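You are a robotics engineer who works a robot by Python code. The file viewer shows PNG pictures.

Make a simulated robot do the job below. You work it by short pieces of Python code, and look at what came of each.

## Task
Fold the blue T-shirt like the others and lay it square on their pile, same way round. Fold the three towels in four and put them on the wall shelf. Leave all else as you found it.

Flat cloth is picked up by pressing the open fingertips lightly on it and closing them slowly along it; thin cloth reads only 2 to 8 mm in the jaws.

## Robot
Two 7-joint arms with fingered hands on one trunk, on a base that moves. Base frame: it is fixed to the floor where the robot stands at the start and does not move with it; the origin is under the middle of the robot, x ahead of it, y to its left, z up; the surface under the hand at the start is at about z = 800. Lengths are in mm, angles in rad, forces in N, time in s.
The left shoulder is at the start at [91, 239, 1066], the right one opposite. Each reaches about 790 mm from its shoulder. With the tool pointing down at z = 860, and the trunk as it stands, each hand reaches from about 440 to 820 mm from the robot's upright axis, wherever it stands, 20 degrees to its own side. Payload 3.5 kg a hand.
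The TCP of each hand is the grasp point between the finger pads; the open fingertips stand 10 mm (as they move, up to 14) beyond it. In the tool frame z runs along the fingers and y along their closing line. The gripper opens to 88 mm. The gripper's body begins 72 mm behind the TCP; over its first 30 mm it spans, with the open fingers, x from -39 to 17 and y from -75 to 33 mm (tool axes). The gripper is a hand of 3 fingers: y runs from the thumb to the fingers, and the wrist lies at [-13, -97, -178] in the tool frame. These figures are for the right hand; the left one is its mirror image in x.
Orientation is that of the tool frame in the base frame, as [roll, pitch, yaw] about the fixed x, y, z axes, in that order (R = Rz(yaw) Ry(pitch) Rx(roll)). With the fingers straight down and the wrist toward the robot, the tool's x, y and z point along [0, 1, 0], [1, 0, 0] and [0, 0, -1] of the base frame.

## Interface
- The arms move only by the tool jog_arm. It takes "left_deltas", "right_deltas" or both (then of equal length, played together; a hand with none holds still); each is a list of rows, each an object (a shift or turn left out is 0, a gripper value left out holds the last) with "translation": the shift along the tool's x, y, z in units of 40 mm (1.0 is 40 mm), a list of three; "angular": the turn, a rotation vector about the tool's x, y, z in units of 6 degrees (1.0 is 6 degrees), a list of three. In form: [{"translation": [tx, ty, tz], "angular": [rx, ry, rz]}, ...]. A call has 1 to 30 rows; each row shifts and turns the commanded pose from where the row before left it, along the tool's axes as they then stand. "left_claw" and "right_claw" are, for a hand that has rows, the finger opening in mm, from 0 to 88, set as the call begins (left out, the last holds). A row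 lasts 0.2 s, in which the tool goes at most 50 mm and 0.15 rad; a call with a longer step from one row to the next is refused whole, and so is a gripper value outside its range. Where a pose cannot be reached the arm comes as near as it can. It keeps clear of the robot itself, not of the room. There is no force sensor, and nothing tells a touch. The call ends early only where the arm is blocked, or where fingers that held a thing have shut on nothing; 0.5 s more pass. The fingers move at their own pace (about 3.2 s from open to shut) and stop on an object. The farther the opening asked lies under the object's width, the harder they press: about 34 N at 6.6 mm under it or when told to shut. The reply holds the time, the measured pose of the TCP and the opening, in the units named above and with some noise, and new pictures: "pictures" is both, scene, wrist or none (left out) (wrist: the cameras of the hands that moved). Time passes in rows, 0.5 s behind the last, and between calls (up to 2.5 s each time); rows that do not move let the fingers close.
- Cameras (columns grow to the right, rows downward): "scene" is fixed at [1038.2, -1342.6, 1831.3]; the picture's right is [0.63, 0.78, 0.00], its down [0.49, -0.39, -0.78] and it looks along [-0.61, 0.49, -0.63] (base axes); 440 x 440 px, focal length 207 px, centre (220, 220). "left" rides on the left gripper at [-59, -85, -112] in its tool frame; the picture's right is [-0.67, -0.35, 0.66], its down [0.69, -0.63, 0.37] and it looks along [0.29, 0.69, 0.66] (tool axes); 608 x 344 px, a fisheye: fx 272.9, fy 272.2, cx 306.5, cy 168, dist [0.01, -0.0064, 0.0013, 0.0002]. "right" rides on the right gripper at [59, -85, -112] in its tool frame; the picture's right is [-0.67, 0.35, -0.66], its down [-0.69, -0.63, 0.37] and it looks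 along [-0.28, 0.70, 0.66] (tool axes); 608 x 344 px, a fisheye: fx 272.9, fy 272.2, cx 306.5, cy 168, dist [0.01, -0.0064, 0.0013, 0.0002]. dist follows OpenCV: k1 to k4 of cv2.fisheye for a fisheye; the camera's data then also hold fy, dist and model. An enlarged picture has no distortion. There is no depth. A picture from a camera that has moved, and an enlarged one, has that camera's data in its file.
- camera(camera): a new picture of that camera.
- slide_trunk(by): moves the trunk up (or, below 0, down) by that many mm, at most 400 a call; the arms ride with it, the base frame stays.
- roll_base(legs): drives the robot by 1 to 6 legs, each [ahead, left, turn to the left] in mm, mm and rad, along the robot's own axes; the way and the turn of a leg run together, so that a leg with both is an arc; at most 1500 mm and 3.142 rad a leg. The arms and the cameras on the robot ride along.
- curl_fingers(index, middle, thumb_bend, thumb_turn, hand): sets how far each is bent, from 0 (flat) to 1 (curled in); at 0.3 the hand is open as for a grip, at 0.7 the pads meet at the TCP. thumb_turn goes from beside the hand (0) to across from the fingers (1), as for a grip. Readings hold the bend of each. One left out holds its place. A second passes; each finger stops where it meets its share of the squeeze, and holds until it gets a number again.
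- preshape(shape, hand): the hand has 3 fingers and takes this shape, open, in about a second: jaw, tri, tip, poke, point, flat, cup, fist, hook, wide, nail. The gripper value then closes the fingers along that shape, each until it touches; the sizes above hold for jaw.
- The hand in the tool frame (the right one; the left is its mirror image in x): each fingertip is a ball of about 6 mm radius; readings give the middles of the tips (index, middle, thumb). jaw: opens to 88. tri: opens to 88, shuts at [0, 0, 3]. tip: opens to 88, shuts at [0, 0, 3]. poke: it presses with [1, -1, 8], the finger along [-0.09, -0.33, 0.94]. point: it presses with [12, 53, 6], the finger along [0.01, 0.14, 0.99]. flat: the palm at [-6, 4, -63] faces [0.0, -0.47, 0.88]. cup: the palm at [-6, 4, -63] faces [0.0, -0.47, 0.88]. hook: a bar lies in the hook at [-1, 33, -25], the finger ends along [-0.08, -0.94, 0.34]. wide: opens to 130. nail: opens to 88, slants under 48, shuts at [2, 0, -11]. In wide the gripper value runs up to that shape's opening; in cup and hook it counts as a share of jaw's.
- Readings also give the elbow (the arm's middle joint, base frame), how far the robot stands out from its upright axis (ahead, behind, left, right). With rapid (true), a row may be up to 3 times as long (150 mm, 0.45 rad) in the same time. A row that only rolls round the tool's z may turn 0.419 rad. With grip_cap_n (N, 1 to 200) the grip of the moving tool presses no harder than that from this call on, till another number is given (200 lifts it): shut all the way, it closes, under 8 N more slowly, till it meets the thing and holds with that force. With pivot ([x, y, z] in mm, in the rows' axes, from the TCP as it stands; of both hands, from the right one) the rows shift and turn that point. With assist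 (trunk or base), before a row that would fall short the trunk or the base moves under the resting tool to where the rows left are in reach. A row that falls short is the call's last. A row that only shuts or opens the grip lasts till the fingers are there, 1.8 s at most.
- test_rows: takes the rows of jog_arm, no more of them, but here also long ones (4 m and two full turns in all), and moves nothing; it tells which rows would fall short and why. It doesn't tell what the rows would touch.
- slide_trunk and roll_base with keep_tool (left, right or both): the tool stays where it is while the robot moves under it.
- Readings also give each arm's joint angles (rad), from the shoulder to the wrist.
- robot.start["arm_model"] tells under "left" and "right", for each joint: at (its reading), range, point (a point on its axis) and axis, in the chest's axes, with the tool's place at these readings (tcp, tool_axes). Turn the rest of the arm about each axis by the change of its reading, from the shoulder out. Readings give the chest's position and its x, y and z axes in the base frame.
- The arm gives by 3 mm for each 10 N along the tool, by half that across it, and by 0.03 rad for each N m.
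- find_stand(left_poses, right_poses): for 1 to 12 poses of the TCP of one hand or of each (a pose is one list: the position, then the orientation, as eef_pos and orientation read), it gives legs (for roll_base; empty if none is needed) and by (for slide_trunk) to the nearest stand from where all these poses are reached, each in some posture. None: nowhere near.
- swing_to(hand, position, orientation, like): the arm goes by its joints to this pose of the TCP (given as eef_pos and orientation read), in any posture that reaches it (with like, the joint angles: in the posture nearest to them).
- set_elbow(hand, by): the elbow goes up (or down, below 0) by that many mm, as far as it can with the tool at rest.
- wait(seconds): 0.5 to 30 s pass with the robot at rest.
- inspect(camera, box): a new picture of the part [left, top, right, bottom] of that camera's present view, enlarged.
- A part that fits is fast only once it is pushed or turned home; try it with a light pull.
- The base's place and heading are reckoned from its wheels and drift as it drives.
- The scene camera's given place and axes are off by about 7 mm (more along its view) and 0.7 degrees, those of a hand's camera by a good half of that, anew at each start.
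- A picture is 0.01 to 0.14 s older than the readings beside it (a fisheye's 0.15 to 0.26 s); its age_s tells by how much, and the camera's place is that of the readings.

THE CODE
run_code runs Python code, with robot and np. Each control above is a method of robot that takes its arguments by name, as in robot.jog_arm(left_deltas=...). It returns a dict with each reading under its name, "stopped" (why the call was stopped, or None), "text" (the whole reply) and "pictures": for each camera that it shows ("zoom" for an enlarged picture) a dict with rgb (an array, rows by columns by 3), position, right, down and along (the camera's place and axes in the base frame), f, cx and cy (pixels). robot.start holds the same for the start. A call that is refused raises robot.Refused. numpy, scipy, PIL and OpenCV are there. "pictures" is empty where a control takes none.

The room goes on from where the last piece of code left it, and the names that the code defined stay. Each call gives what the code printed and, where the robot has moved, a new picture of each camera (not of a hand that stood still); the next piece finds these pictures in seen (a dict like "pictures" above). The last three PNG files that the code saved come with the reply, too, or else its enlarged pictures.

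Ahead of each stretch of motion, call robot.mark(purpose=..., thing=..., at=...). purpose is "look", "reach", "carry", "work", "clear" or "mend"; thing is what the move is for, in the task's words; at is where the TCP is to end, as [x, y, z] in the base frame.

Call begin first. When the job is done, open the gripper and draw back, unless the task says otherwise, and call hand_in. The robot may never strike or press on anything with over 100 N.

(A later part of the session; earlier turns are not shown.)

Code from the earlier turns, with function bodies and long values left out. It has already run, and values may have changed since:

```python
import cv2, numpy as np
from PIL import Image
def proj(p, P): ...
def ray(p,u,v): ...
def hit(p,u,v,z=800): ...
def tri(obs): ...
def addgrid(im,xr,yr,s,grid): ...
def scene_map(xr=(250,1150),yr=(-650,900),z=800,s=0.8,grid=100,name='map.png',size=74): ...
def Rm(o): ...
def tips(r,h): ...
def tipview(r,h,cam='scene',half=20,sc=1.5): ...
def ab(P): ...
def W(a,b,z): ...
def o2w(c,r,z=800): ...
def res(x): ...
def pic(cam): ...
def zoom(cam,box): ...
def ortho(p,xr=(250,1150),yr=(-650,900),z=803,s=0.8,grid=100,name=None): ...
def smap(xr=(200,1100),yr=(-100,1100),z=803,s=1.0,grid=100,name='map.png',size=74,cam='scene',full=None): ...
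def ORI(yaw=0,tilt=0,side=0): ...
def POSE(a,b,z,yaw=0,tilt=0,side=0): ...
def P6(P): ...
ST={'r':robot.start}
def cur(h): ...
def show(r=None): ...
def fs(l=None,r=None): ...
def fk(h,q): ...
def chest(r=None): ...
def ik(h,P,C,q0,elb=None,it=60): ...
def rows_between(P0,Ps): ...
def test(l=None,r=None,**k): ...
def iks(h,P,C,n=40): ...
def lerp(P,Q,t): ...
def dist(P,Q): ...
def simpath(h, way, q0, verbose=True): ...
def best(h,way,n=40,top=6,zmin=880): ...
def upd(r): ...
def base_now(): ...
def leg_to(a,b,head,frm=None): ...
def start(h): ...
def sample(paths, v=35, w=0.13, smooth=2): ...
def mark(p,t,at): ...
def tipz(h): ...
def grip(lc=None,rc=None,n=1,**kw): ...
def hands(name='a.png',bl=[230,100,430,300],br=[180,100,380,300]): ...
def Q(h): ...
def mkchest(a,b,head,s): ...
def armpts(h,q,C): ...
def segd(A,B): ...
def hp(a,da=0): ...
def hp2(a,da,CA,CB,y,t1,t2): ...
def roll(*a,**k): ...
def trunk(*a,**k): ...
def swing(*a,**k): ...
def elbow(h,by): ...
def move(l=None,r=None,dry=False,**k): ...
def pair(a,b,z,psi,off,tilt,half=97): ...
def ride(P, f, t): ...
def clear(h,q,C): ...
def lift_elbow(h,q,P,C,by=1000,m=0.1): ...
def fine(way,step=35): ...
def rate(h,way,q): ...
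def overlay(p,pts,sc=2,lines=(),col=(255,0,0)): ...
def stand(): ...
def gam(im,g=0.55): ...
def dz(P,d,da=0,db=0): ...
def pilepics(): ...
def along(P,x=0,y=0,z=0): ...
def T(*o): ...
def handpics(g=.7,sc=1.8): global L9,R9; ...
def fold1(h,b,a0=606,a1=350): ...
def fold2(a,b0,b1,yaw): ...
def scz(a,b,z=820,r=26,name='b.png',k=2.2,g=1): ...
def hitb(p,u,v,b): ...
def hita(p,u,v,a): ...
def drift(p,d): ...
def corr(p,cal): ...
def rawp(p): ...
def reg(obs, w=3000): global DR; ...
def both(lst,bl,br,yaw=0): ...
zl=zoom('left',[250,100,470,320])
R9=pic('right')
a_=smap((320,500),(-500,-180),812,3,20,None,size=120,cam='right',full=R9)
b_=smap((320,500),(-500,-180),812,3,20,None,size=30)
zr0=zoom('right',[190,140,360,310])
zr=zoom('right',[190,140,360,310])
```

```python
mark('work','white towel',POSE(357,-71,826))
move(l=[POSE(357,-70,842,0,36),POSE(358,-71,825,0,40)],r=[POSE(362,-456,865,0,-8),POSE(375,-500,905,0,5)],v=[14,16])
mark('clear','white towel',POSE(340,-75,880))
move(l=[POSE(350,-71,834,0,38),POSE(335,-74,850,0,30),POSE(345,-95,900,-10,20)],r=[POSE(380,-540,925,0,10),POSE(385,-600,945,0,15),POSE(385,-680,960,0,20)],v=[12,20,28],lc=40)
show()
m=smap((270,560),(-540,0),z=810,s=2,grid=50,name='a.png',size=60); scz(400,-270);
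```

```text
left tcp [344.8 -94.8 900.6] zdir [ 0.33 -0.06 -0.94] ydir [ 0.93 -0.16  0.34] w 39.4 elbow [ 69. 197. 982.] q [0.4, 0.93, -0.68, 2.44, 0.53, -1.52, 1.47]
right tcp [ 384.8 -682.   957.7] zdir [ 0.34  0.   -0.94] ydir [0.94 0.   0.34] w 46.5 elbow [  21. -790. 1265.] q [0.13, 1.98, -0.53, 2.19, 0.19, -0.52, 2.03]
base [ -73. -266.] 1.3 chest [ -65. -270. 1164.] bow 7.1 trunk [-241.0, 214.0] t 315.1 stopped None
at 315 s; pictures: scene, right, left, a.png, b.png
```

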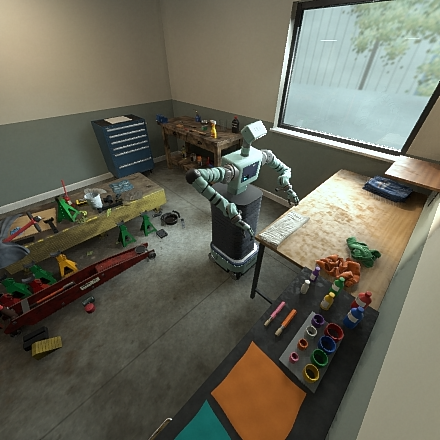

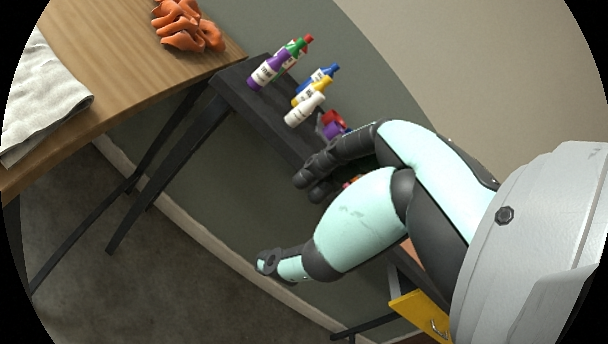

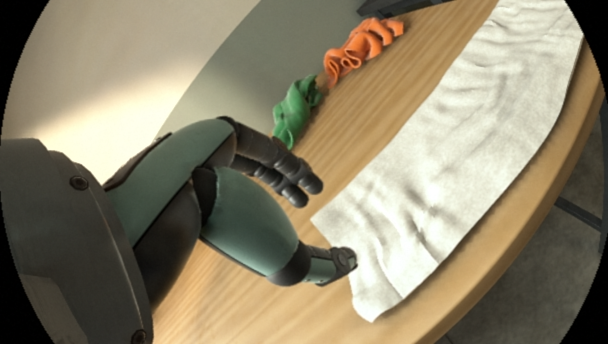

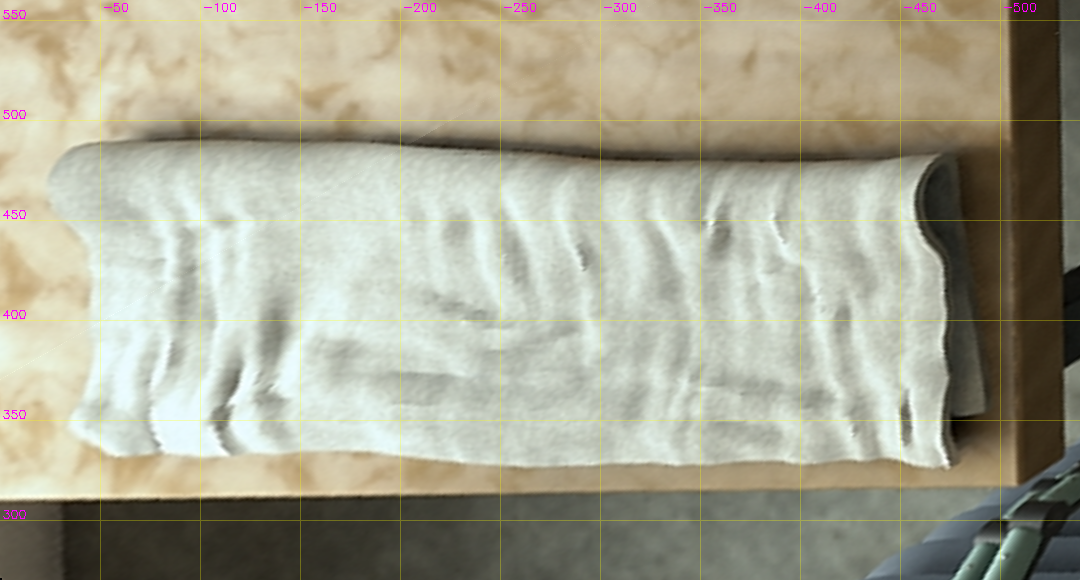

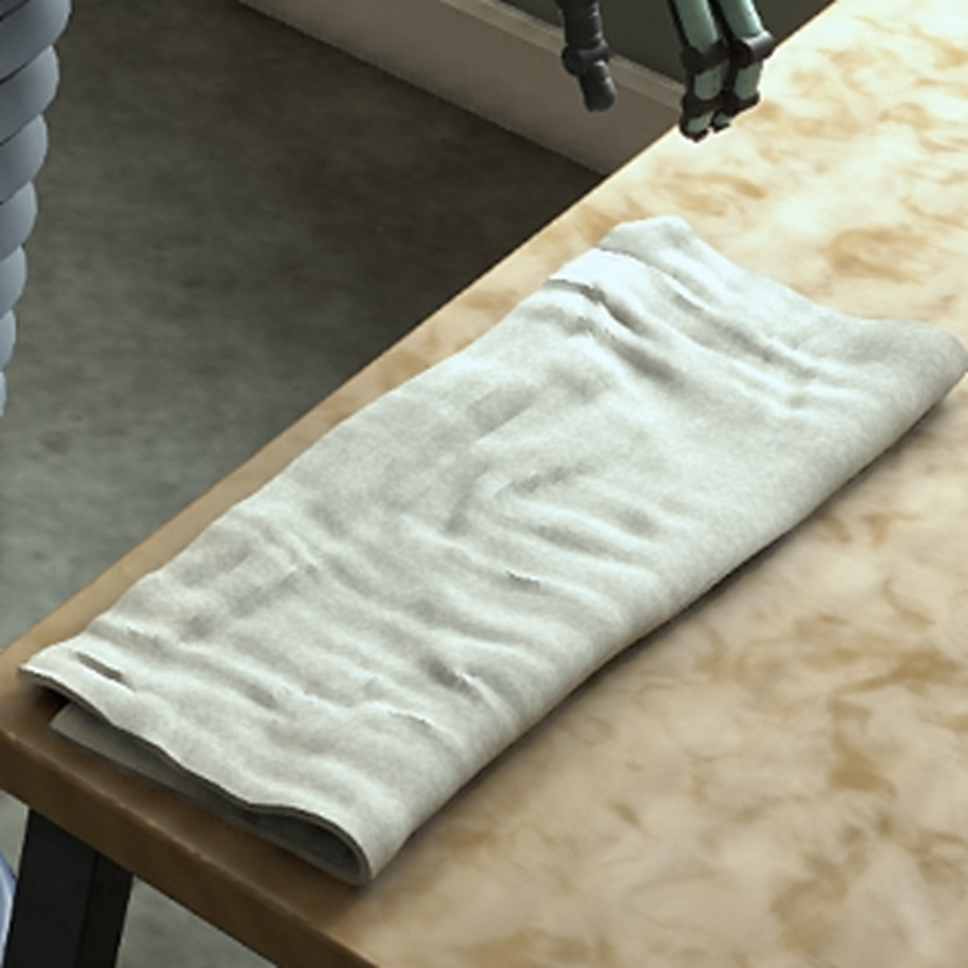

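```python
def amax(hd,m=25): t=np.radians(hd); return 298-m-(210*abs(np.cos(t))+157*abs(np.sin(t)))
def laypath(bt,a0=1010,yaw=0):
    return [POSE(a0-120,bt,1345,yaw,45),POSE(a0,bt,1310,yaw,45),POSE(a0-60,bt,1272,yaw,48),POSE(870,bt,1215,yaw,52),POSE(800,bt,1150,yaw,56),POSE(765,bt,1108,yaw,60),POSE(700,bt,1115,yaw,60)]
res=[]
for hd in (-45,-60,-75,-90):
  for bb in (520,600,680,760):
    for s_ in (120,200):
        C=mkchest(amax(hd),bb,hd,s_); w=[(P,C) for P in laypath(955)]
        bestr=None
        for q0 in ([0.6,1.2,-0.7,1.0,1.2,-1.0,1.2],[0.3,1.6,0.3,1.0,0,-0.8,1.2]):
            q,e,ea,el=ik('left',w[0][0],C,q0,it=150)
            if e>2: continue
            r_=rate('left',w,q)
            if r_[0]<3 and (bestr is None or r_[2][0]>bestr[0][2][0]): bestr=(r_,q)
        if bestr: print(hd,round(amax(hd)),bb,s_,bestr[0][:3],bestr[1].round(2),bestr[0][3].round(2))
```

```text
-60 32 760 200 (np.float64(0.6), 0.34, (-52, 'wall')) [-0.36  1.33  1.02  1.43  0.81 -1.07  0.82] [-0.62  0.3   0.82  2.17 -0.35 -0.56  1.21]
-75 67 680 120 (np.float64(1.2), 0.11, (19, 'sill')) [-0.72  1.17  2.07  1.29  1.15 -1.38  0.28] [-0.3   0.09  2.04  2.17  1.42 -0.98 -0.22]
-75 67 680 200 (np.float64(0.6), 0.3, (19, 'sill')) [-0.71  0.98  1.76  1.5   1.06 -1.19  0.37] [-0.76 -0.1   1.4   2.11  1.09 -0.22 -0.25]
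-75 67 760 120 (np.float64(0.6), 0.12, (5, 'sill')) [-0.52  1.21  1.88  1.49  1.02 -1.51  0.49] [-0.4  -0.02  1.73  2.39  0.96 -0.78  0.14]
-75 67 760 200 (np.float64(0.6), 0.23, (-13, 'sill')) [-0.55  1.    1.6   1.67  0.9  -1.33  0.58] [-0.58 -0.16  1.35  2.29  0.49 -0.35  0.22]
-90 116 600 200 (np.float64(0.6), 0.03, (19, 'sill')) [-0.99  0.71  2.3   1.31  1.37 -1.3  -0.03] [-0.4  -0.    2.54  1.75  1.95 -1.2  -0.75]
-90 116 680 120 (np.float64(0.6), 0.03, (19, 'sill')) [-0.93  0.92  2.49  1.33  1.25 -1.57  0.17] [-0.33  0.01  2.54  2.06  1.74 -1.2  -0.35]
-90 116 680 200 (np.float64(0.6), 0.16, (19, 'sill')) [-0.82  0.73  2.22  1.6   1.21 -1.44  0.22] [-0.28 -0.17  2.41  2.04  1.81 -0.98 -0.7 ]
-90 116 760 120 (np.float64(0.1), 0.03, (19, 'sill')) [-0.73  1.    2.37  1.58  1.13 -1.74  0.37] [-0.12  0.03  2.54  2.32  1.56 -1.27 -0.21]
-90 116 760 200 (np.float64(0.6), 0.03, (19, 'sill')) [-0.66  0.78  2.1   1.81  1.07 -1.57  0.42] [-0.27 -0.37  2.15  2.28  1.56 -0.65 -0.63]
at 315 s; pictures: none, as the robot has not moved
```

```python
def laypath(bt,a0=995,yaw=0):
    return [POSE(a0-120,bt-30,1345,yaw,50),POSE(a0,bt,1305,yaw,52),POSE(a0-50,bt,1272,yaw,52),POSE(870,bt,1215,yaw,54),POSE(800,bt,1150,yaw,56),POSE(765,bt,1108,yaw,60),POSE(700,bt,1115,yaw,60)]
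for hd,bb,s_ in [(-60,660,200),(-75,660,200),(-75,660,260),(-50,700,200)]:
    C=mkchest(amax(hd),bb,hd,s_); w=[(P,C) for P in laypath(955)]
    print(hd,bb,s_,'shoulder',ab(armpts('left',Q('left'),C)[0]).round())
    o=iks('left',w[1][0],C,40); R=[]
    for q,el in o:
        r_=rate('left',w[1:],q)
        if r_[0]<3: R.append((r_[1],r_[2],q,el,r_[3],ab(armpts('left',r_[3],C)[1])))
    R.sort(key=lambda t:-t[0])
    for t in R[:6]: print('  ',t[0],t[1],t[2].round(2),t[3].round(),t[4].round(2),t[5].round())
```

```text
-60 660 200 shoulder [ 242.  774. 1288.]
   0.34 (19, 'sill') [ 0.75  1.4   1.68  0.38  0.47 -0.63 -0.97] [ 535.  852. 1298.] [ 0.58  0.37  2.21  2.01  1.37 -1.62 -0.82] [ 425.  696. 1060.]
   0.34 (19, 'sill') [ 0.49  1.42  1.22  0.38  0.91 -0.54 -0.74] [ 529.  870. 1288.] [-0.21  0.11  1.5   2.03  1.19 -0.66 -0.5 ] [262. 861. 995.]
   0.34 (19, 'sill') [ 0.64  1.4   1.49  0.37  0.66 -0.59 -0.87] [ 533.  859. 1293.] [ 0.26  0.18  1.93  2.02  1.35 -1.19 -0.72] [ 347.  752. 1005.]
   0.33 (19, 'sill') [ 0.44  1.43  1.12  0.37  1.02 -0.51 -0.71] [ 528.  874. 1289.] [-0.37  0.14  1.35  2.03  1.05 -0.49 -0.33] [ 241.  903. 1008.]
   0.33 (-6, 'sill') [ 0.32  1.74 -0.87  0.37  0.5   0.2   1.53] [ 517.  894. 1327.] [-0.67  0.25  1.08  2.02  0.2  -0.25  0.62] [ 218.  981. 1055.]
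   0.32 (2, 'sill') [ 0.25  1.5   0.7   0.36  1.46 -0.39 -0.61] [ 522.  888. 1294.] [-0.62  0.23  1.12  2.02  0.44 -0.27  0.35] [ 220.  969. 1045.]
-75 660 200 shoulder [ 300.  716. 1288.]
   0.3 (19, 'sill') [-0.56  1.18  1.66  0.89  1.09 -0.65 -0.22] [ 542.  895. 1224.] [-0.69 -0.1   1.52  2.06  1.43 -0.32 -0.56] [ 228.  902. 1046.]
   0.26 (19, 'sill') [-0.7   1.17  1.56  0.89  1.16 -0.55 -0.13] [ 532.  913. 1236.] [-0.89 -0.07  1.31  2.05  1.1  -0.09 -0.23] [ 214.  941. 1082.]
   0.18 (19, 'sill') [2.06 1.83 1.89 0.76 2.31 0.9  0.98] [ 574.  792. 1390.] [ 2.09  1.99  1.98  1.91  1.6   2.69 -0.64] [ 566.  830. 1363.]
   0.16 (19, 'sill') [ 2.29  1.84  1.71  0.76 -0.38 -0.88 -1.72] [ 572.  796. 1393.] [ 2.39  1.99  1.68  1.91  0.79 -2.71 -1.47] [ 567.  826. 1360.]
   0.14 (19, 'sill') [-1.01  1.2   1.34  0.89  1.29 -0.31  0.09] [ 516.  941. 1277.] [-0.93 -0.06  1.27  2.05  0.62 -0.05  0.25] [ 213.  949. 1091.]
   0.05 (19, 'sill') [-1.1   1.21  1.27  0.89  1.3  -0.23  0.18] [ 512.  945. 1292.] [-0.93 -0.05  1.27  2.05  0.55 -0.05  0.32] [ 212.  949. 1092.]
-75 660 260 shoulder [ 293.  740. 1355.]
   0.38 (19, 'sill') [-0.1   1.1   1.84  0.94  0.86 -0.81 -0.6 ] [ 559.  836. 1241.] [-0.1  -0.02  2.09  1.94  1.66 -0.96 -0.96] [ 306.  765. 1051.]
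   0.28 (19, 'sill') [2.38 1.89 1.89 0.8  2.31 0.82 0.6 ] [ 565.  833. 1445.] [ 2.37  2.13  1.83  1.79  1.65  2.58 -0.76] [ 552.  877. 1387.]
   0.26 (19, 'sill') [-0.35  1.07  1.63  0.94  0.97 -0.64 -0.38] [ 540.  880. 1239.] [-0.54 -0.14  1.57  1.95  1.77 -0.39 -1.08] [ 232.  866. 1077.]
   0.26 (19, 'sill') [-0.81  1.12  1.24  0.94  1.   -0.29  0.15] [ 513.  949. 1286.] [-0.9  -0.07  1.16  1.94  0.58  0.09  0.07] [ 211.  947. 1130.]
   0.16 (19, 'sill') [-0.56  1.99 -1.45  0.94  2.34  0.83  0.59] [ 565.  835. 1448.] [-0.64  1.74 -1.46  1.95  1.6   2.71 -0.85] [ 565.  876. 1384.]
   0.14 (19, 'sill') [ 0.12  1.17  2.02  0.94  0.73 -0.92 -0.79] [ 574.  801. 1259.] [ 0.17  0.21  2.42  1.93  1.64 -1.41 -0.92] [ 388.  707. 1068.]
-50 700 200 shoulder [ 205.  849. 1288.]
at 315 s; pictures: none, as the robot has not moved
```

```python
C=chest(); w=[POSE(385,-180,895,-50,10),POSE(412,-263,860,-90,0),POSE(412,-263,824,-90,0)]
print(rate('left',[(start('left'),C)]+[(P,C) for P in w+[POSE(412,-263,816,-90,0),POSE(412,-263,1080,-90,0)]],Q('left')))
mark('reach','white towel',POSE(412,-263,816))
move(l=w,v=[30,30,12],w=.14,lc=66); show(); print(tipz('left'))
L9=pic('left'); a_=smap((300,520),(-520,0),810,2,50,None,size=150,cam='left',full=L9); Image.fromarray(a_).save('a.png'); scz(400,-270);
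```

```text
(np.float64(0.5), 0.08, (121, 'table'), array([ 1.58712672,  0.75009463, -1.03124168,  1.53556814,  2.30842236,
       -1.44336942, -0.07924476]))
left tcp [ 412.1 -263.4  824.4] zdir [-0.  0. -1.] ydir [-0. -1. -0.] w 65.5 elbow [ 245.   58. 1040.] q [1.13, 0.56, -1.11, 1.41, 1.86, -1.13, -0.42]
right tcp [ 385.1 -682.7  957.7] zdir [ 0.34 -0.   -0.94] ydir [ 0.94 -0.    0.34] w 46.5 elbow [  20. -790. 1266.] q [0.13, 1.98, -0.53, 2.2, 0.19, -0.53, 2.03]
base [ -73. -266.] 1.3 chest [ -65. -271. 1164.] bow 7.2 trunk [-241.0, 214.0] t 318.5 stopped None
[[407.6, -302.6, 820.8], [421.2, -302.3, 821.0], [411.4, -223.9, 823.1]]
at 319 s; pictures: scene, left, a.png, b.png
```

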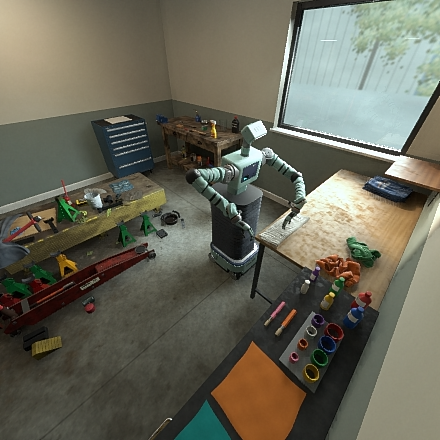

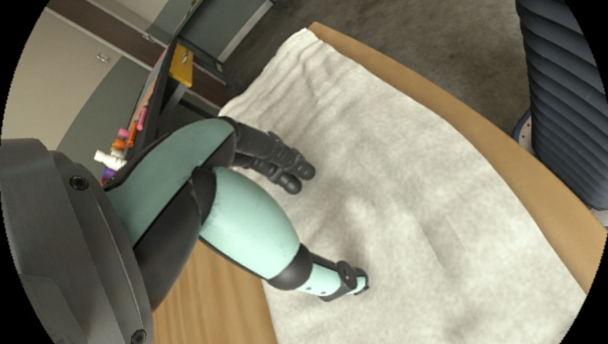

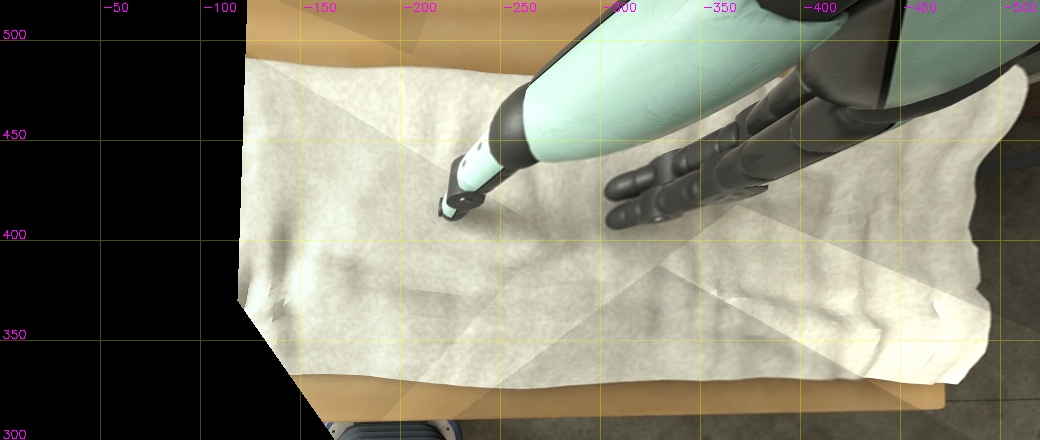

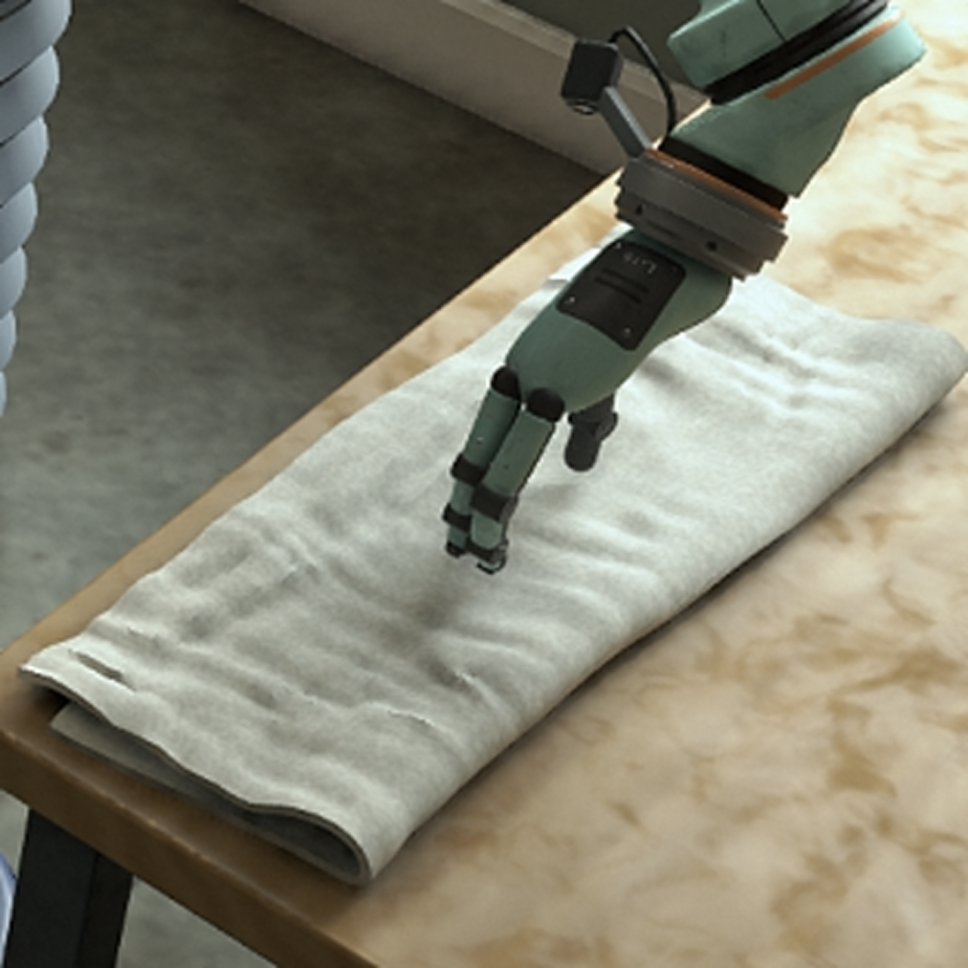

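```python
move(l=[POSE(412,-264,815,-90,1.5)],v=5); print(tipz('left'))
move(l=[POSE(412,-264,815,-90,1.5)],hold=12,lc=0,grip_cap_n=20); print(tipz('left'),ST['r']['left_grip_width'])
mark('work','white towel',POSE(412,-264,1075))
move(l=[POSE(412,-264,870,-90,1.5)],v=14); print(ST['r']['left_grip_width'])
handpics(); scz(400,-270);
```

```text
[[407.6, -303.3, 813.9], [421.2, -302.9, 814.0], [411.2, -224.5, 814.2]]
[[407.7, -266.4, 813.1], [417.7, -267.1, 812.1], [412.2, -248.3, 814.0]] 0.9
0.9
at 326 s; pictures: scene, left, c.png, b.png
```

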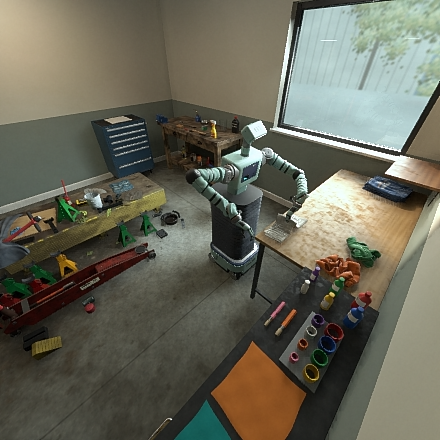

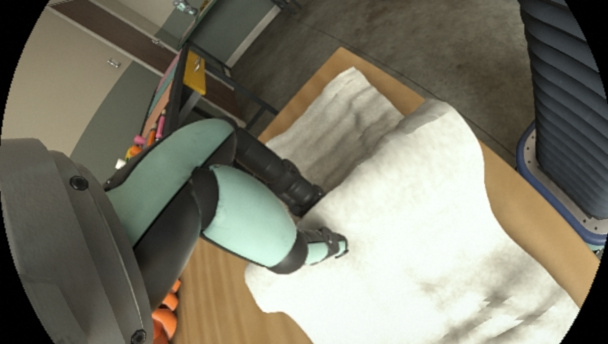

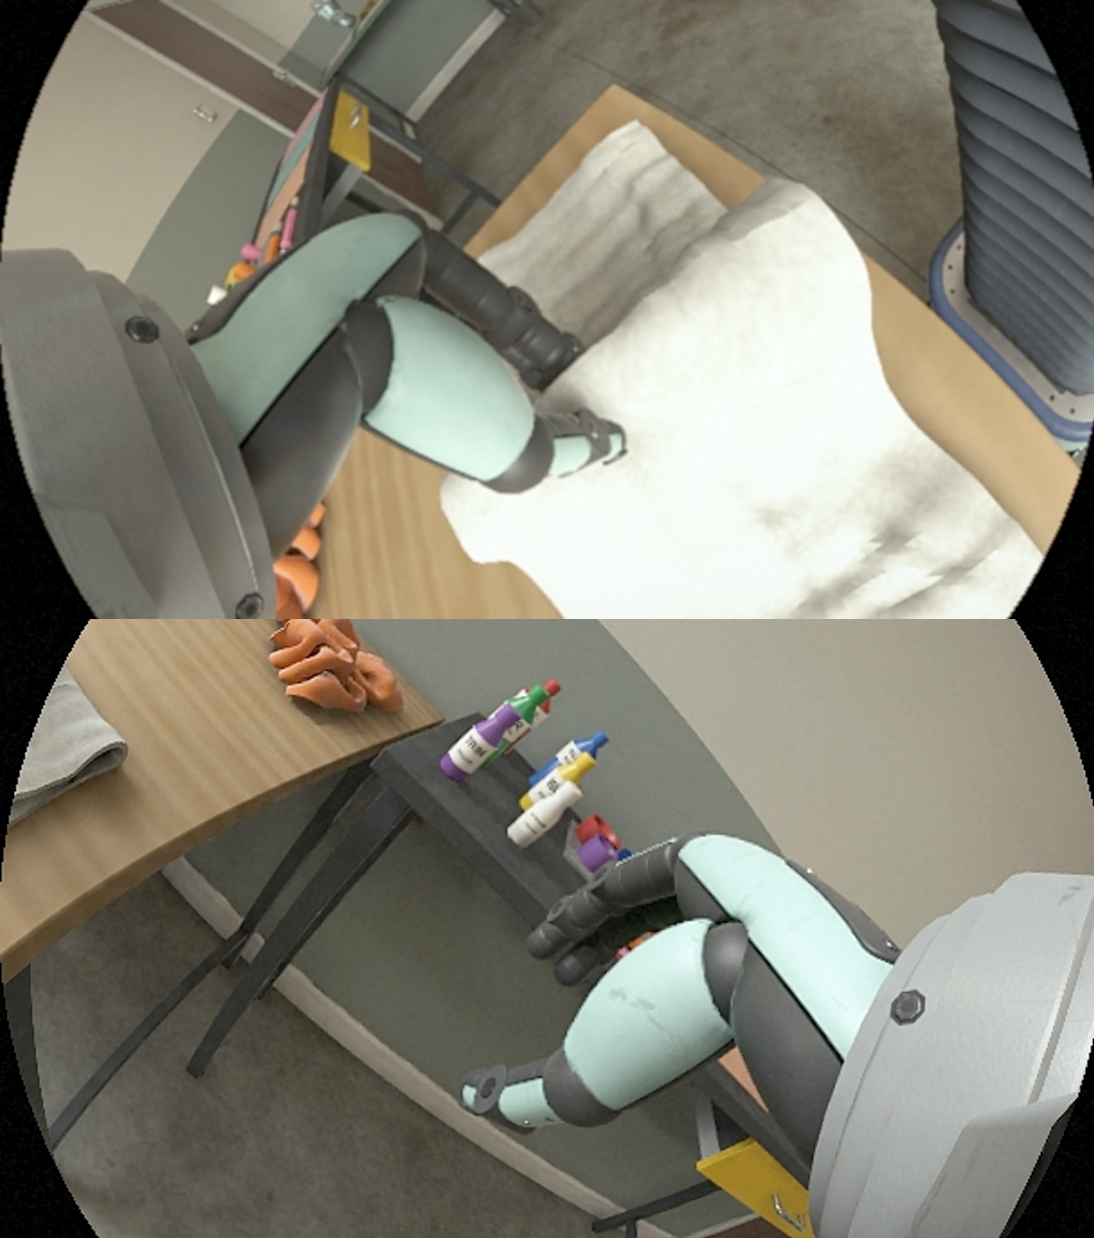

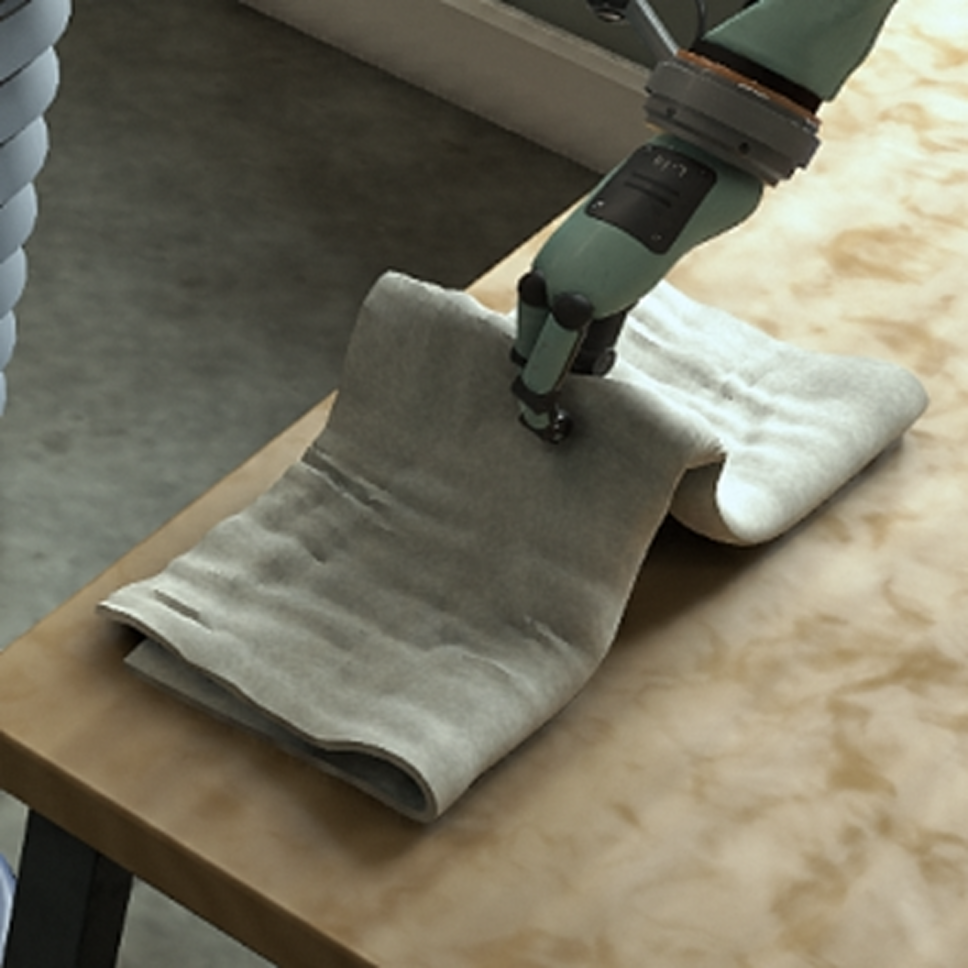

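```python
move(l=[POSE(412,-264,960,-90,3),POSE(415,-262,1065,-85,8)],v=24,hold=2); show()
scz(400,-270,950,30); R9=pic('right'); Image.fromarray(cv2.resize(R9['rgb'],None,fx=1.8,fy=1.8,interpolation=cv2.INTER_CUBIC)).save('a.png')
```

```text
left tcp [ 414.8 -262.1 1065. ] zdir [ 0.01 -0.14 -0.99] ydir [ 0.08 -0.99  0.14] w 1.1 elbow [ 263.   95. 1163.] q [1.45, 0.8, -0.95, 1.64, 2.18, -1.28, -0.07]
right tcp [ 385.2 -682.7  957.6] zdir [ 0.34 -0.   -0.94] ydir [ 0.94 -0.    0.34] w 46.5 elbow [  20. -790. 1266.] q [0.13, 1.98, -0.53, 2.2, 0.19, -0.53, 2.03]
base [ -73. -266.] 1.3 chest [ -65. -271. 1164.] bow 7.1 trunk [-241.0, 214.0] t 329.0 stopped None
at 330 s; pictures: scene, left, b.png, a.png
```

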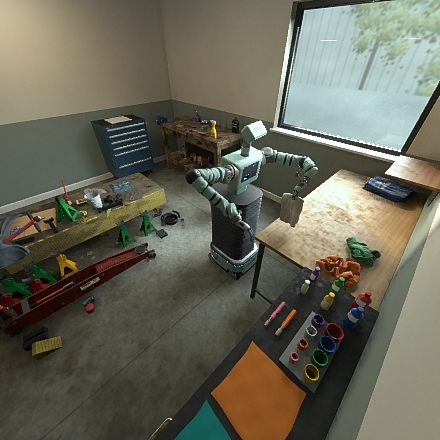

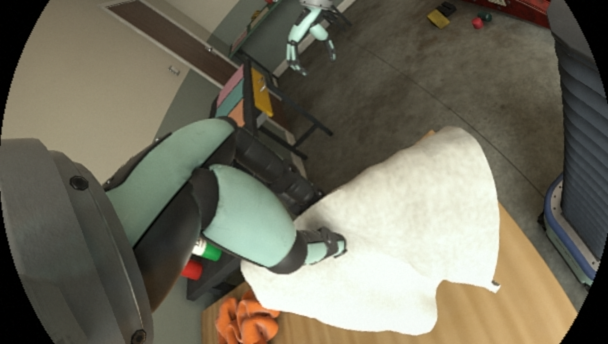

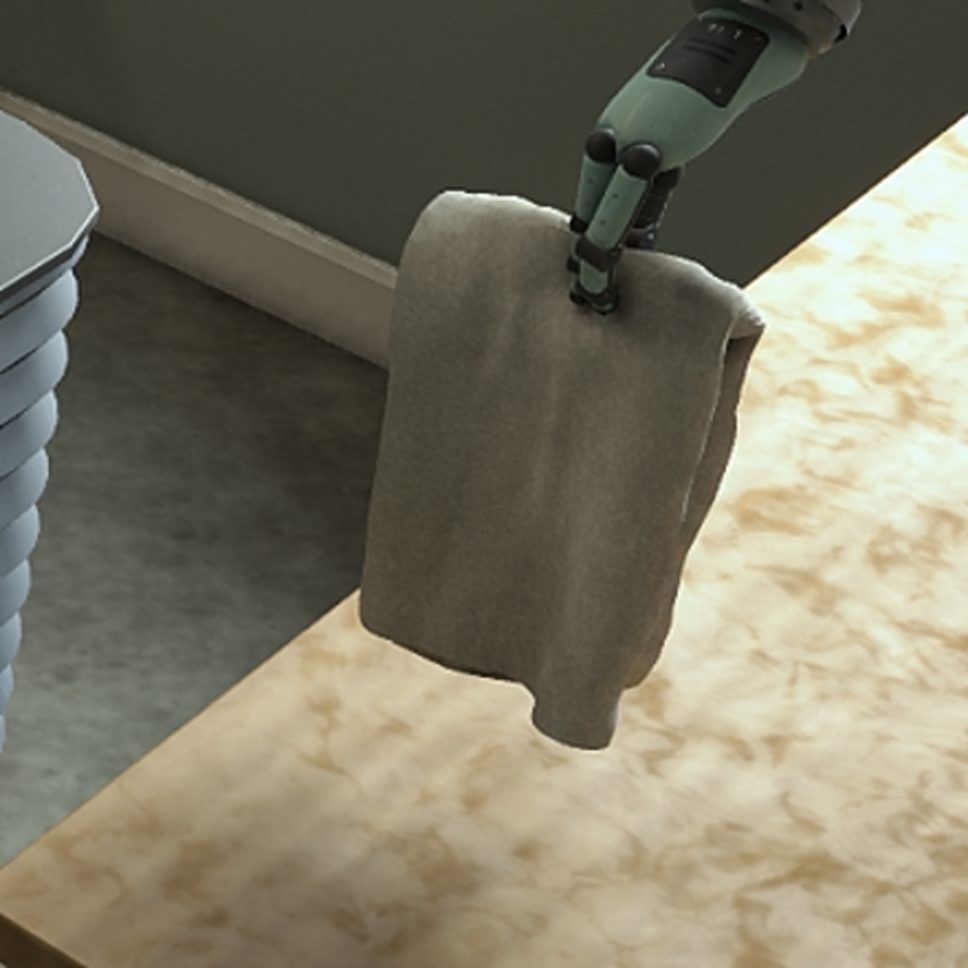

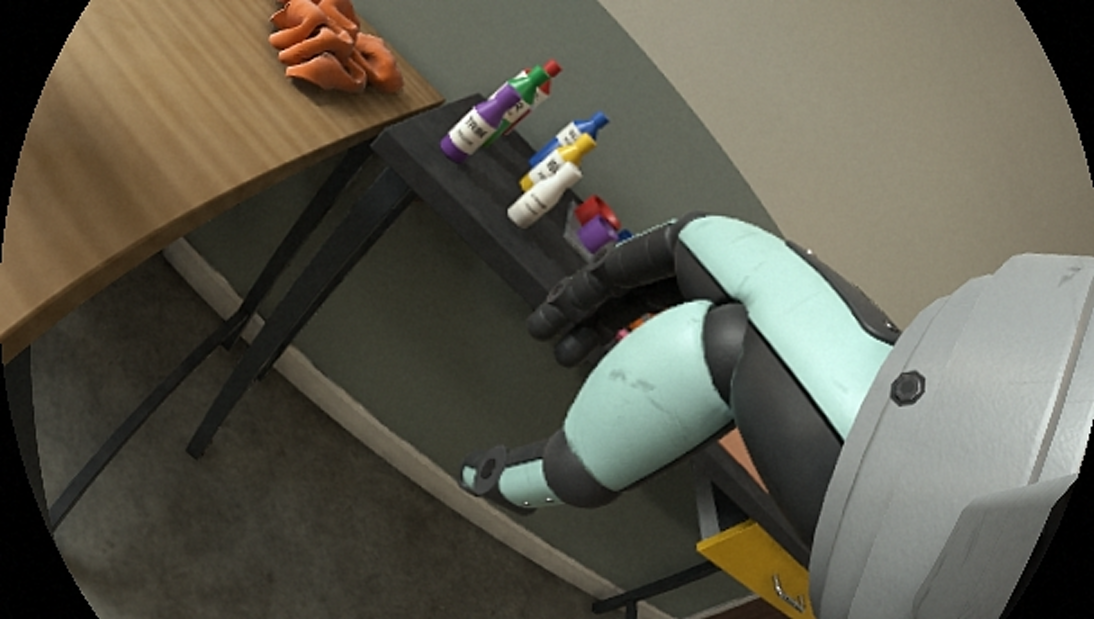

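```python
STD=(35,665,-65,210); C=mkchest(*STD); print(amax(-65))
def jpath(h,q0,q1,C,n=8):
    for t in np.linspace(0,1,n+1):
        q=np.array(q0)*(1-t)+np.array(q1)*t; p,R,pts,ax=fk(h,q); z=C[1]@R[:,2]; y=C[1]@R[:,1]; A=ab(armpts(h,q,C))
        print('  tcp',A[3].round(),'elb',A[1].round(),'z',ab(z).round(2),'y',ab(y).round(2),clear(h,q,C))
lp=laypath(955); w=[(P,C) for P in lp]
o=iks('left',lp[0],C,60); R=[]
for q,el in o:
    r_=rate('left',w,q)
    if r_[0]<3: R.append((r_[1],r_[2],q,el,r_[3],ab(armpts('left',r_[3],C)[1])))
R.sort(key=lambda t:-t[0])
for t in R[:8]: print('  ',t[0],t[1],t[2].round(2),t[3].round(),t[4].round(2),t[5].round())
jpath('left',Q('left'),R[0][2],C)
# jog alternative
f=(-73,-266,1.3); P0=ride(dz(cur('left'),135),f,STD[:3])
wj=[P0,POSE(480,380,1300,-80,30),POSE(720,640,1345,-25,48)]+lp
q=ik('left',P0,C,Q('left'))[0]; simpath('left',[(P,C) for P in wj],q);
```

```text
41.95984246969908
   0.5 (19, 'sill') [ 0.46  1.01  1.58  1.52  0.65 -1.4  -0.21] [ 533.  785. 1188.] [ 0.09  0.13  1.92  2.01  1.39 -1.05 -0.72] [ 322.  773. 1004.]
   0.5 (19, 'sill') [-0.15  1.04  1.43  1.51  0.81 -1.17  0.25] [ 488.  909. 1170.] [-0.58  0.11  1.28  2.01  0.89 -0.29 -0.16] [ 224.  935. 1041.]
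   0.5 (19, 'sill') [-0.22  1.05  1.41  1.51  0.82 -1.13  0.31] [ 481.  924. 1175.] [-0.62  0.12  1.25  2.01  0.79 -0.26 -0.04] [ 221.  944. 1046.]
   0.47 (12, 'sill') [-0.5   1.09  1.36  1.51  0.84 -0.98  0.51] [ 458.  971. 1201.] [-0.68  0.14  1.18  2.01  0.49 -0.21  0.27] [ 217.  961. 1058.]
   0.46 (11, 'sill') [-0.53  1.09  1.36  1.51  0.84 -0.97  0.53] [ 456.  975. 1205.] [-0.69  0.15  1.18  2.01  0.46 -0.2   0.3 ] [ 217.  962. 1059.]
   0.27 (19, 'sill') [ 0.86  1.02  1.68  1.52  0.48 -1.47 -0.54] [ 549.  722. 1245.] [ 0.49  0.39  2.3   2.    1.42 -1.6  -0.82] [ 423.  697. 1059.]
   0.16 (-16, 'wall') [-0.99  1.18  1.31  1.5   0.77 -0.72  0.93] [ 424. 1024. 1279.] [-0.71  0.16  1.16  2.01  0.35 -0.19  0.43] [ 216.  967. 1063.]
   0.09 (19, 'sill') [ 0.24  2.48 -1.52  1.52 -0.46 -0.6  -2.76] [ 423.  894. 1513.] [ 0.33  2.02 -2.15  2.01  0.23 -2.22 -2.2 ] [ 498.  909. 1401.]
  tcp [ 221.  262. 1276.] elb [ 480.  555. 1347.] z [-0.05 -0.21 -0.98] y [-0.88 -0.45  0.15] (237.98251767896795, 'wall')
  tcp [ 282.  235. 1351.] elb [ 495.  571. 1324.] z [-0.07 -0.47 -0.88] y [-0.8  -0.5   0.33] (237.36696019240128, 'wall')
  tcp [ 378.  234. 1420.] elb [ 509.  592. 1300.] z [ 0.01 -0.68 -0.74] y [-0.66 -0.56  0.5 ] (236.49107142205048, 'wall')
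  tcp [ 499.  267. 1471.] elb [ 522.  617. 1277.] z [ 0.17 -0.79 -0.59] y [-0.47 -0.59  0.65] (230.8151559590641, 'shelf')
  tcp [ 629.  340. 1497.] elb [ 531.  646. 1255.] z [ 0.39 -0.78 -0.49] y [-0.24 -0.6   0.76] (208.8768700409243, 'shelf')
  tcp [ 748.  453. 1494.] elb [ 538.  678. 1235.] z [ 0.6  -0.67 -0.44] y [ 0.01 -0.55  0.84] (190.872758494459, 'shelf')
  tcp [ 836.  599. 1464.] elb [ 540.  713. 1217.] z [ 0.75 -0.47 -0.46] y [ 0.27 -0.43  0.86] (177.78955465434754, 'shelf')
  tcp [ 880.  762. 1412.] elb [ 539.  749. 1201.] z [ 0.81 -0.23 -0.54] y [ 0.49 -0.24  0.84] (151.00740721243278, 'wall')
  tcp [ 875.  925. 1345.] elb [ 533.  785. 1188.] z [ 0.77  0.   -0.64] y [0.64 0.   0.77] (50.32161639738172, 'wall')
  left [ 235.  220. 1200.] q [ 1.36  0.63 -0.99  1.33  2.28 -1.34 -0.25] elb [ 454.  526. 1304.] margin 0.58 err 0.0
  left [ 480.  380. 1300.] q [ 1.04  1.77 -0.82  2.25  1.27 -0.77  1.15] elb [ 536.  830. 1389.] margin 0.27 err 0.0
  left [ 720.  640. 1345.] q [ 1.14  2.48 -1.35  2.25  0.48 -0.82  2.05] elb [ 404.  978. 1447.] margin 0.08 err 0.0
  left [ 875.  925. 1345.] q [ 0.79  2.49 -1.66  1.52 -0.3  -0.43  2.88] elb [ 405.  956. 1476.] margin 0.03 err 30.5
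  left [ 995.  955. 1305.] q [ 2.94  2.25 -2.54  0.36 -1.01  0.24  2.02] elb [ 516.  888. 1326.] margin 0.03 err 3.3
  left [ 945.  955. 1272.] q [ 1.9   2.34 -2.3   1.02 -0.72 -0.21  2.64] elb [ 461.  968. 1348.] margin 0.17 err 0.3
  left [ 870.  955. 1215.] q [ 1.66  2.53 -2.32  1.46 -0.64 -0.59  2.79] elb [ 408. 1009. 1353.] margin 0.03 err 0.1
  left [ 800.  955. 1150.] q [ 1.55  2.54 -2.51  1.71 -0.52 -1.03  2.97] elb [ 398. 1013. 1365.] margin 0.03 err 14.5
  left [ 765.  955. 1108.] q [ 1.47  2.54 -2.54  1.85 -0.42 -1.2   2.97] elb [ 394. 1013. 1376.] margin 0.03 err 47.4
  left [ 700.  955. 1115.] q [ 1.34  2.54 -2.54  2.06 -0.3  -1.43  2.97] elb [ 388. 1011. 1395.] margin 0.03 err 59.6
at 330 s; pictures: none, as the robot has not moved
```

```python
QL=R[0][2].copy()
mark('carry','white towel',POSE(765,955,1108))
trunk(130); show()
roll((30,660,-65)); show()
p=scz(250,400,1150,45,'b.png'); 
Image.fromarray(overlay(p,list(tips(ST['r'],'left'))+list(tips(ST['r'],'right')),2.2)).save('b.png')
```

```text
left tcp [ 415.6 -262.2 1193.5] zdir [ 0.01 -0.14 -0.99] ydir [ 0.09 -0.99  0.14] w 1.1 elbow [ 237.   73. 1279.] q [1.32, 0.67, -0.87, 1.48, 2.16, -1.38, -0.13]
right tcp [ 384.9 -682.9 1086.4] zdir [ 0.34  0.   -0.94] ydir [ 0.94 -0.    0.34] w 46.5 elbow [ -12. -808. 1327.] q [0.11, 1.7, -0.44, 2.09, 0.62, -0.61, 1.46]
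base [ -73. -266.] 1.3 chest [ -96. -272. 1297.] bow 1.2 trunk [-371.0, 84.0] t 332.0 stopped None
left tcp [ 236.9  213.1 1195. ] zdir [-0.12 -0.07 -0.99] ydir [-0.85 -0.5   0.14] w 0.0 elbow [ 463.  516. 1280.] q [1.32, 0.67, -0.87, 1.48, 2.17, -1.39, -0.13]
right tcp [-156.5   60.2 1088.1] zdir [ 0.15 -0.31 -0.94] ydir [ 0.4  -0.85  0.34] w 46.5 elbow [-440.  365. 1329.] q [0.11, 1.71, -0.43, 2.09, 0.62, -0.61, 1.46]
base [ 21. 653.] -63.7 chest [  10.  671. 1297.] bow 1.2 trunk [-371.0, 83.0] t 337.7 stopped None
at 338 s; pictures: scene, right, left, b.png
```

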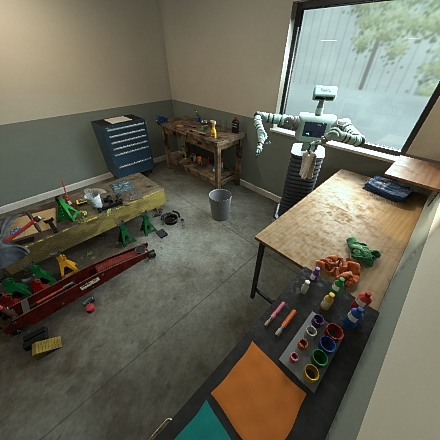

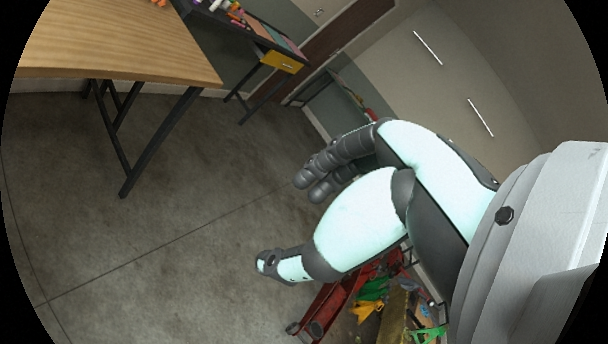

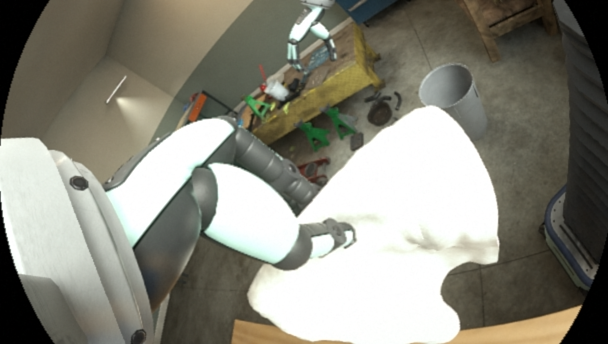

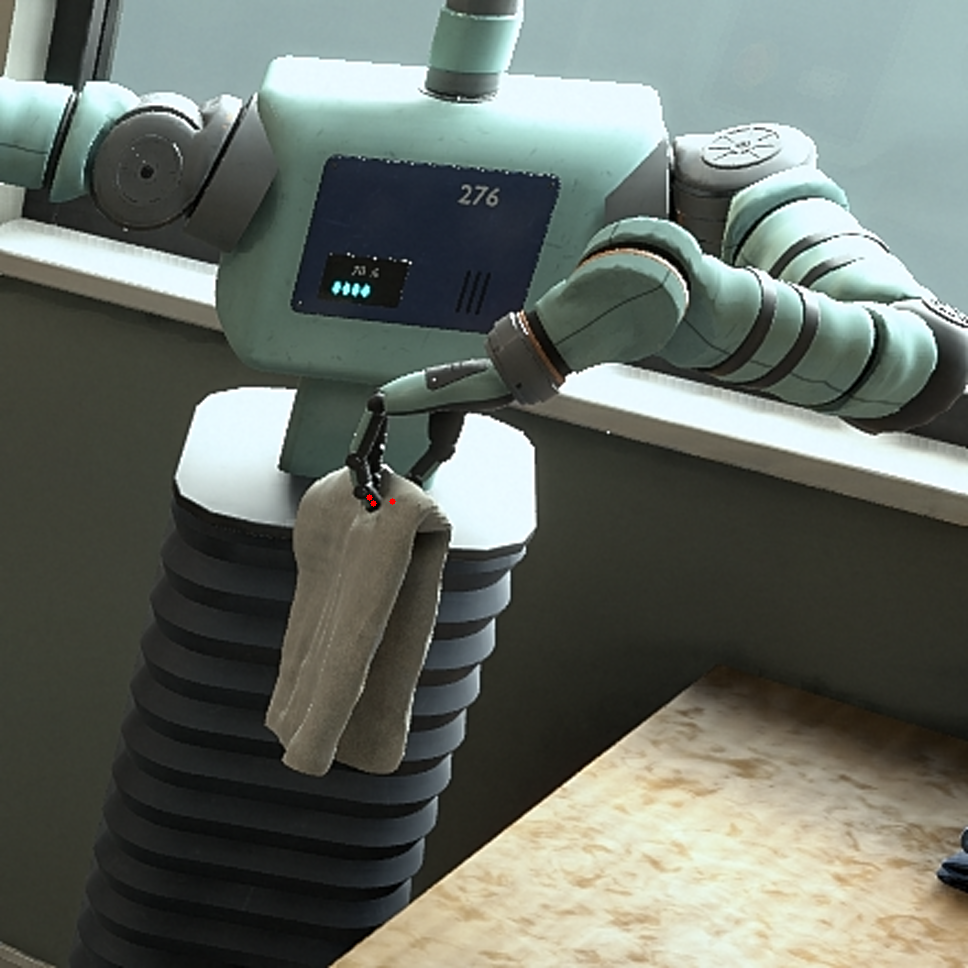

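```python
C=chest(); P=POSE(860,925,1350,0,48); q=ik('left',P,C,[0.6,1.01,1.62,1.52,0.6,-1.42,-0.33])[0]; print(q.round(2),rate('left',[(P,C)]+[(x,C) for x in laypath(965,990)[1:]],q))
try: swing('left',P,like=q)
except robot.Refused as e: print('refused',e)
show(); scz(860,850,1180,34); L9=pic('left'); Image.fromarray(cv2.resize(L9['rgb'],None,fx=1.8,fy=1.8,interpolation=cv2.INTER_CUBIC)).save('a.png')
```

```text
[ 0.62  1.08  1.65  1.46  0.63 -1.5  -0.29] (np.float64(176.0), 0.03, (-72, 'sill'), array([-0.33325199,  0.9841307 ,  2.53563   ,  0.06491   ,  1.98635203,
       -1.54059716, -1.75280988]))
left tcp [ 860.4  925.9 1349.7] zdir [ 0.74  0.   -0.67] ydir [ 0.67 -0.    0.74] w 0.0 elbow [ 543.  681. 1356.] q [1.44, 1.17, 1.75, 1.46, 0.18, -1.49, -0.97]
right tcp [-155.4   60.8 1088.3] zdir [ 0.15 -0.31 -0.94] ydir [ 0.4  -0.85  0.34] w 46.5 elbow [-439.  365. 1327.] q [0.11, 1.7, -0.44, 2.09, 0.63, -0.61, 1.46]
base [ 21. 653.] -63.7 chest [  11.  672. 1296.] bow 1.2 trunk [-371.0, 83.0] t 345.0 stopped None
at 346 s; pictures: scene, left, b.png, a.png
```

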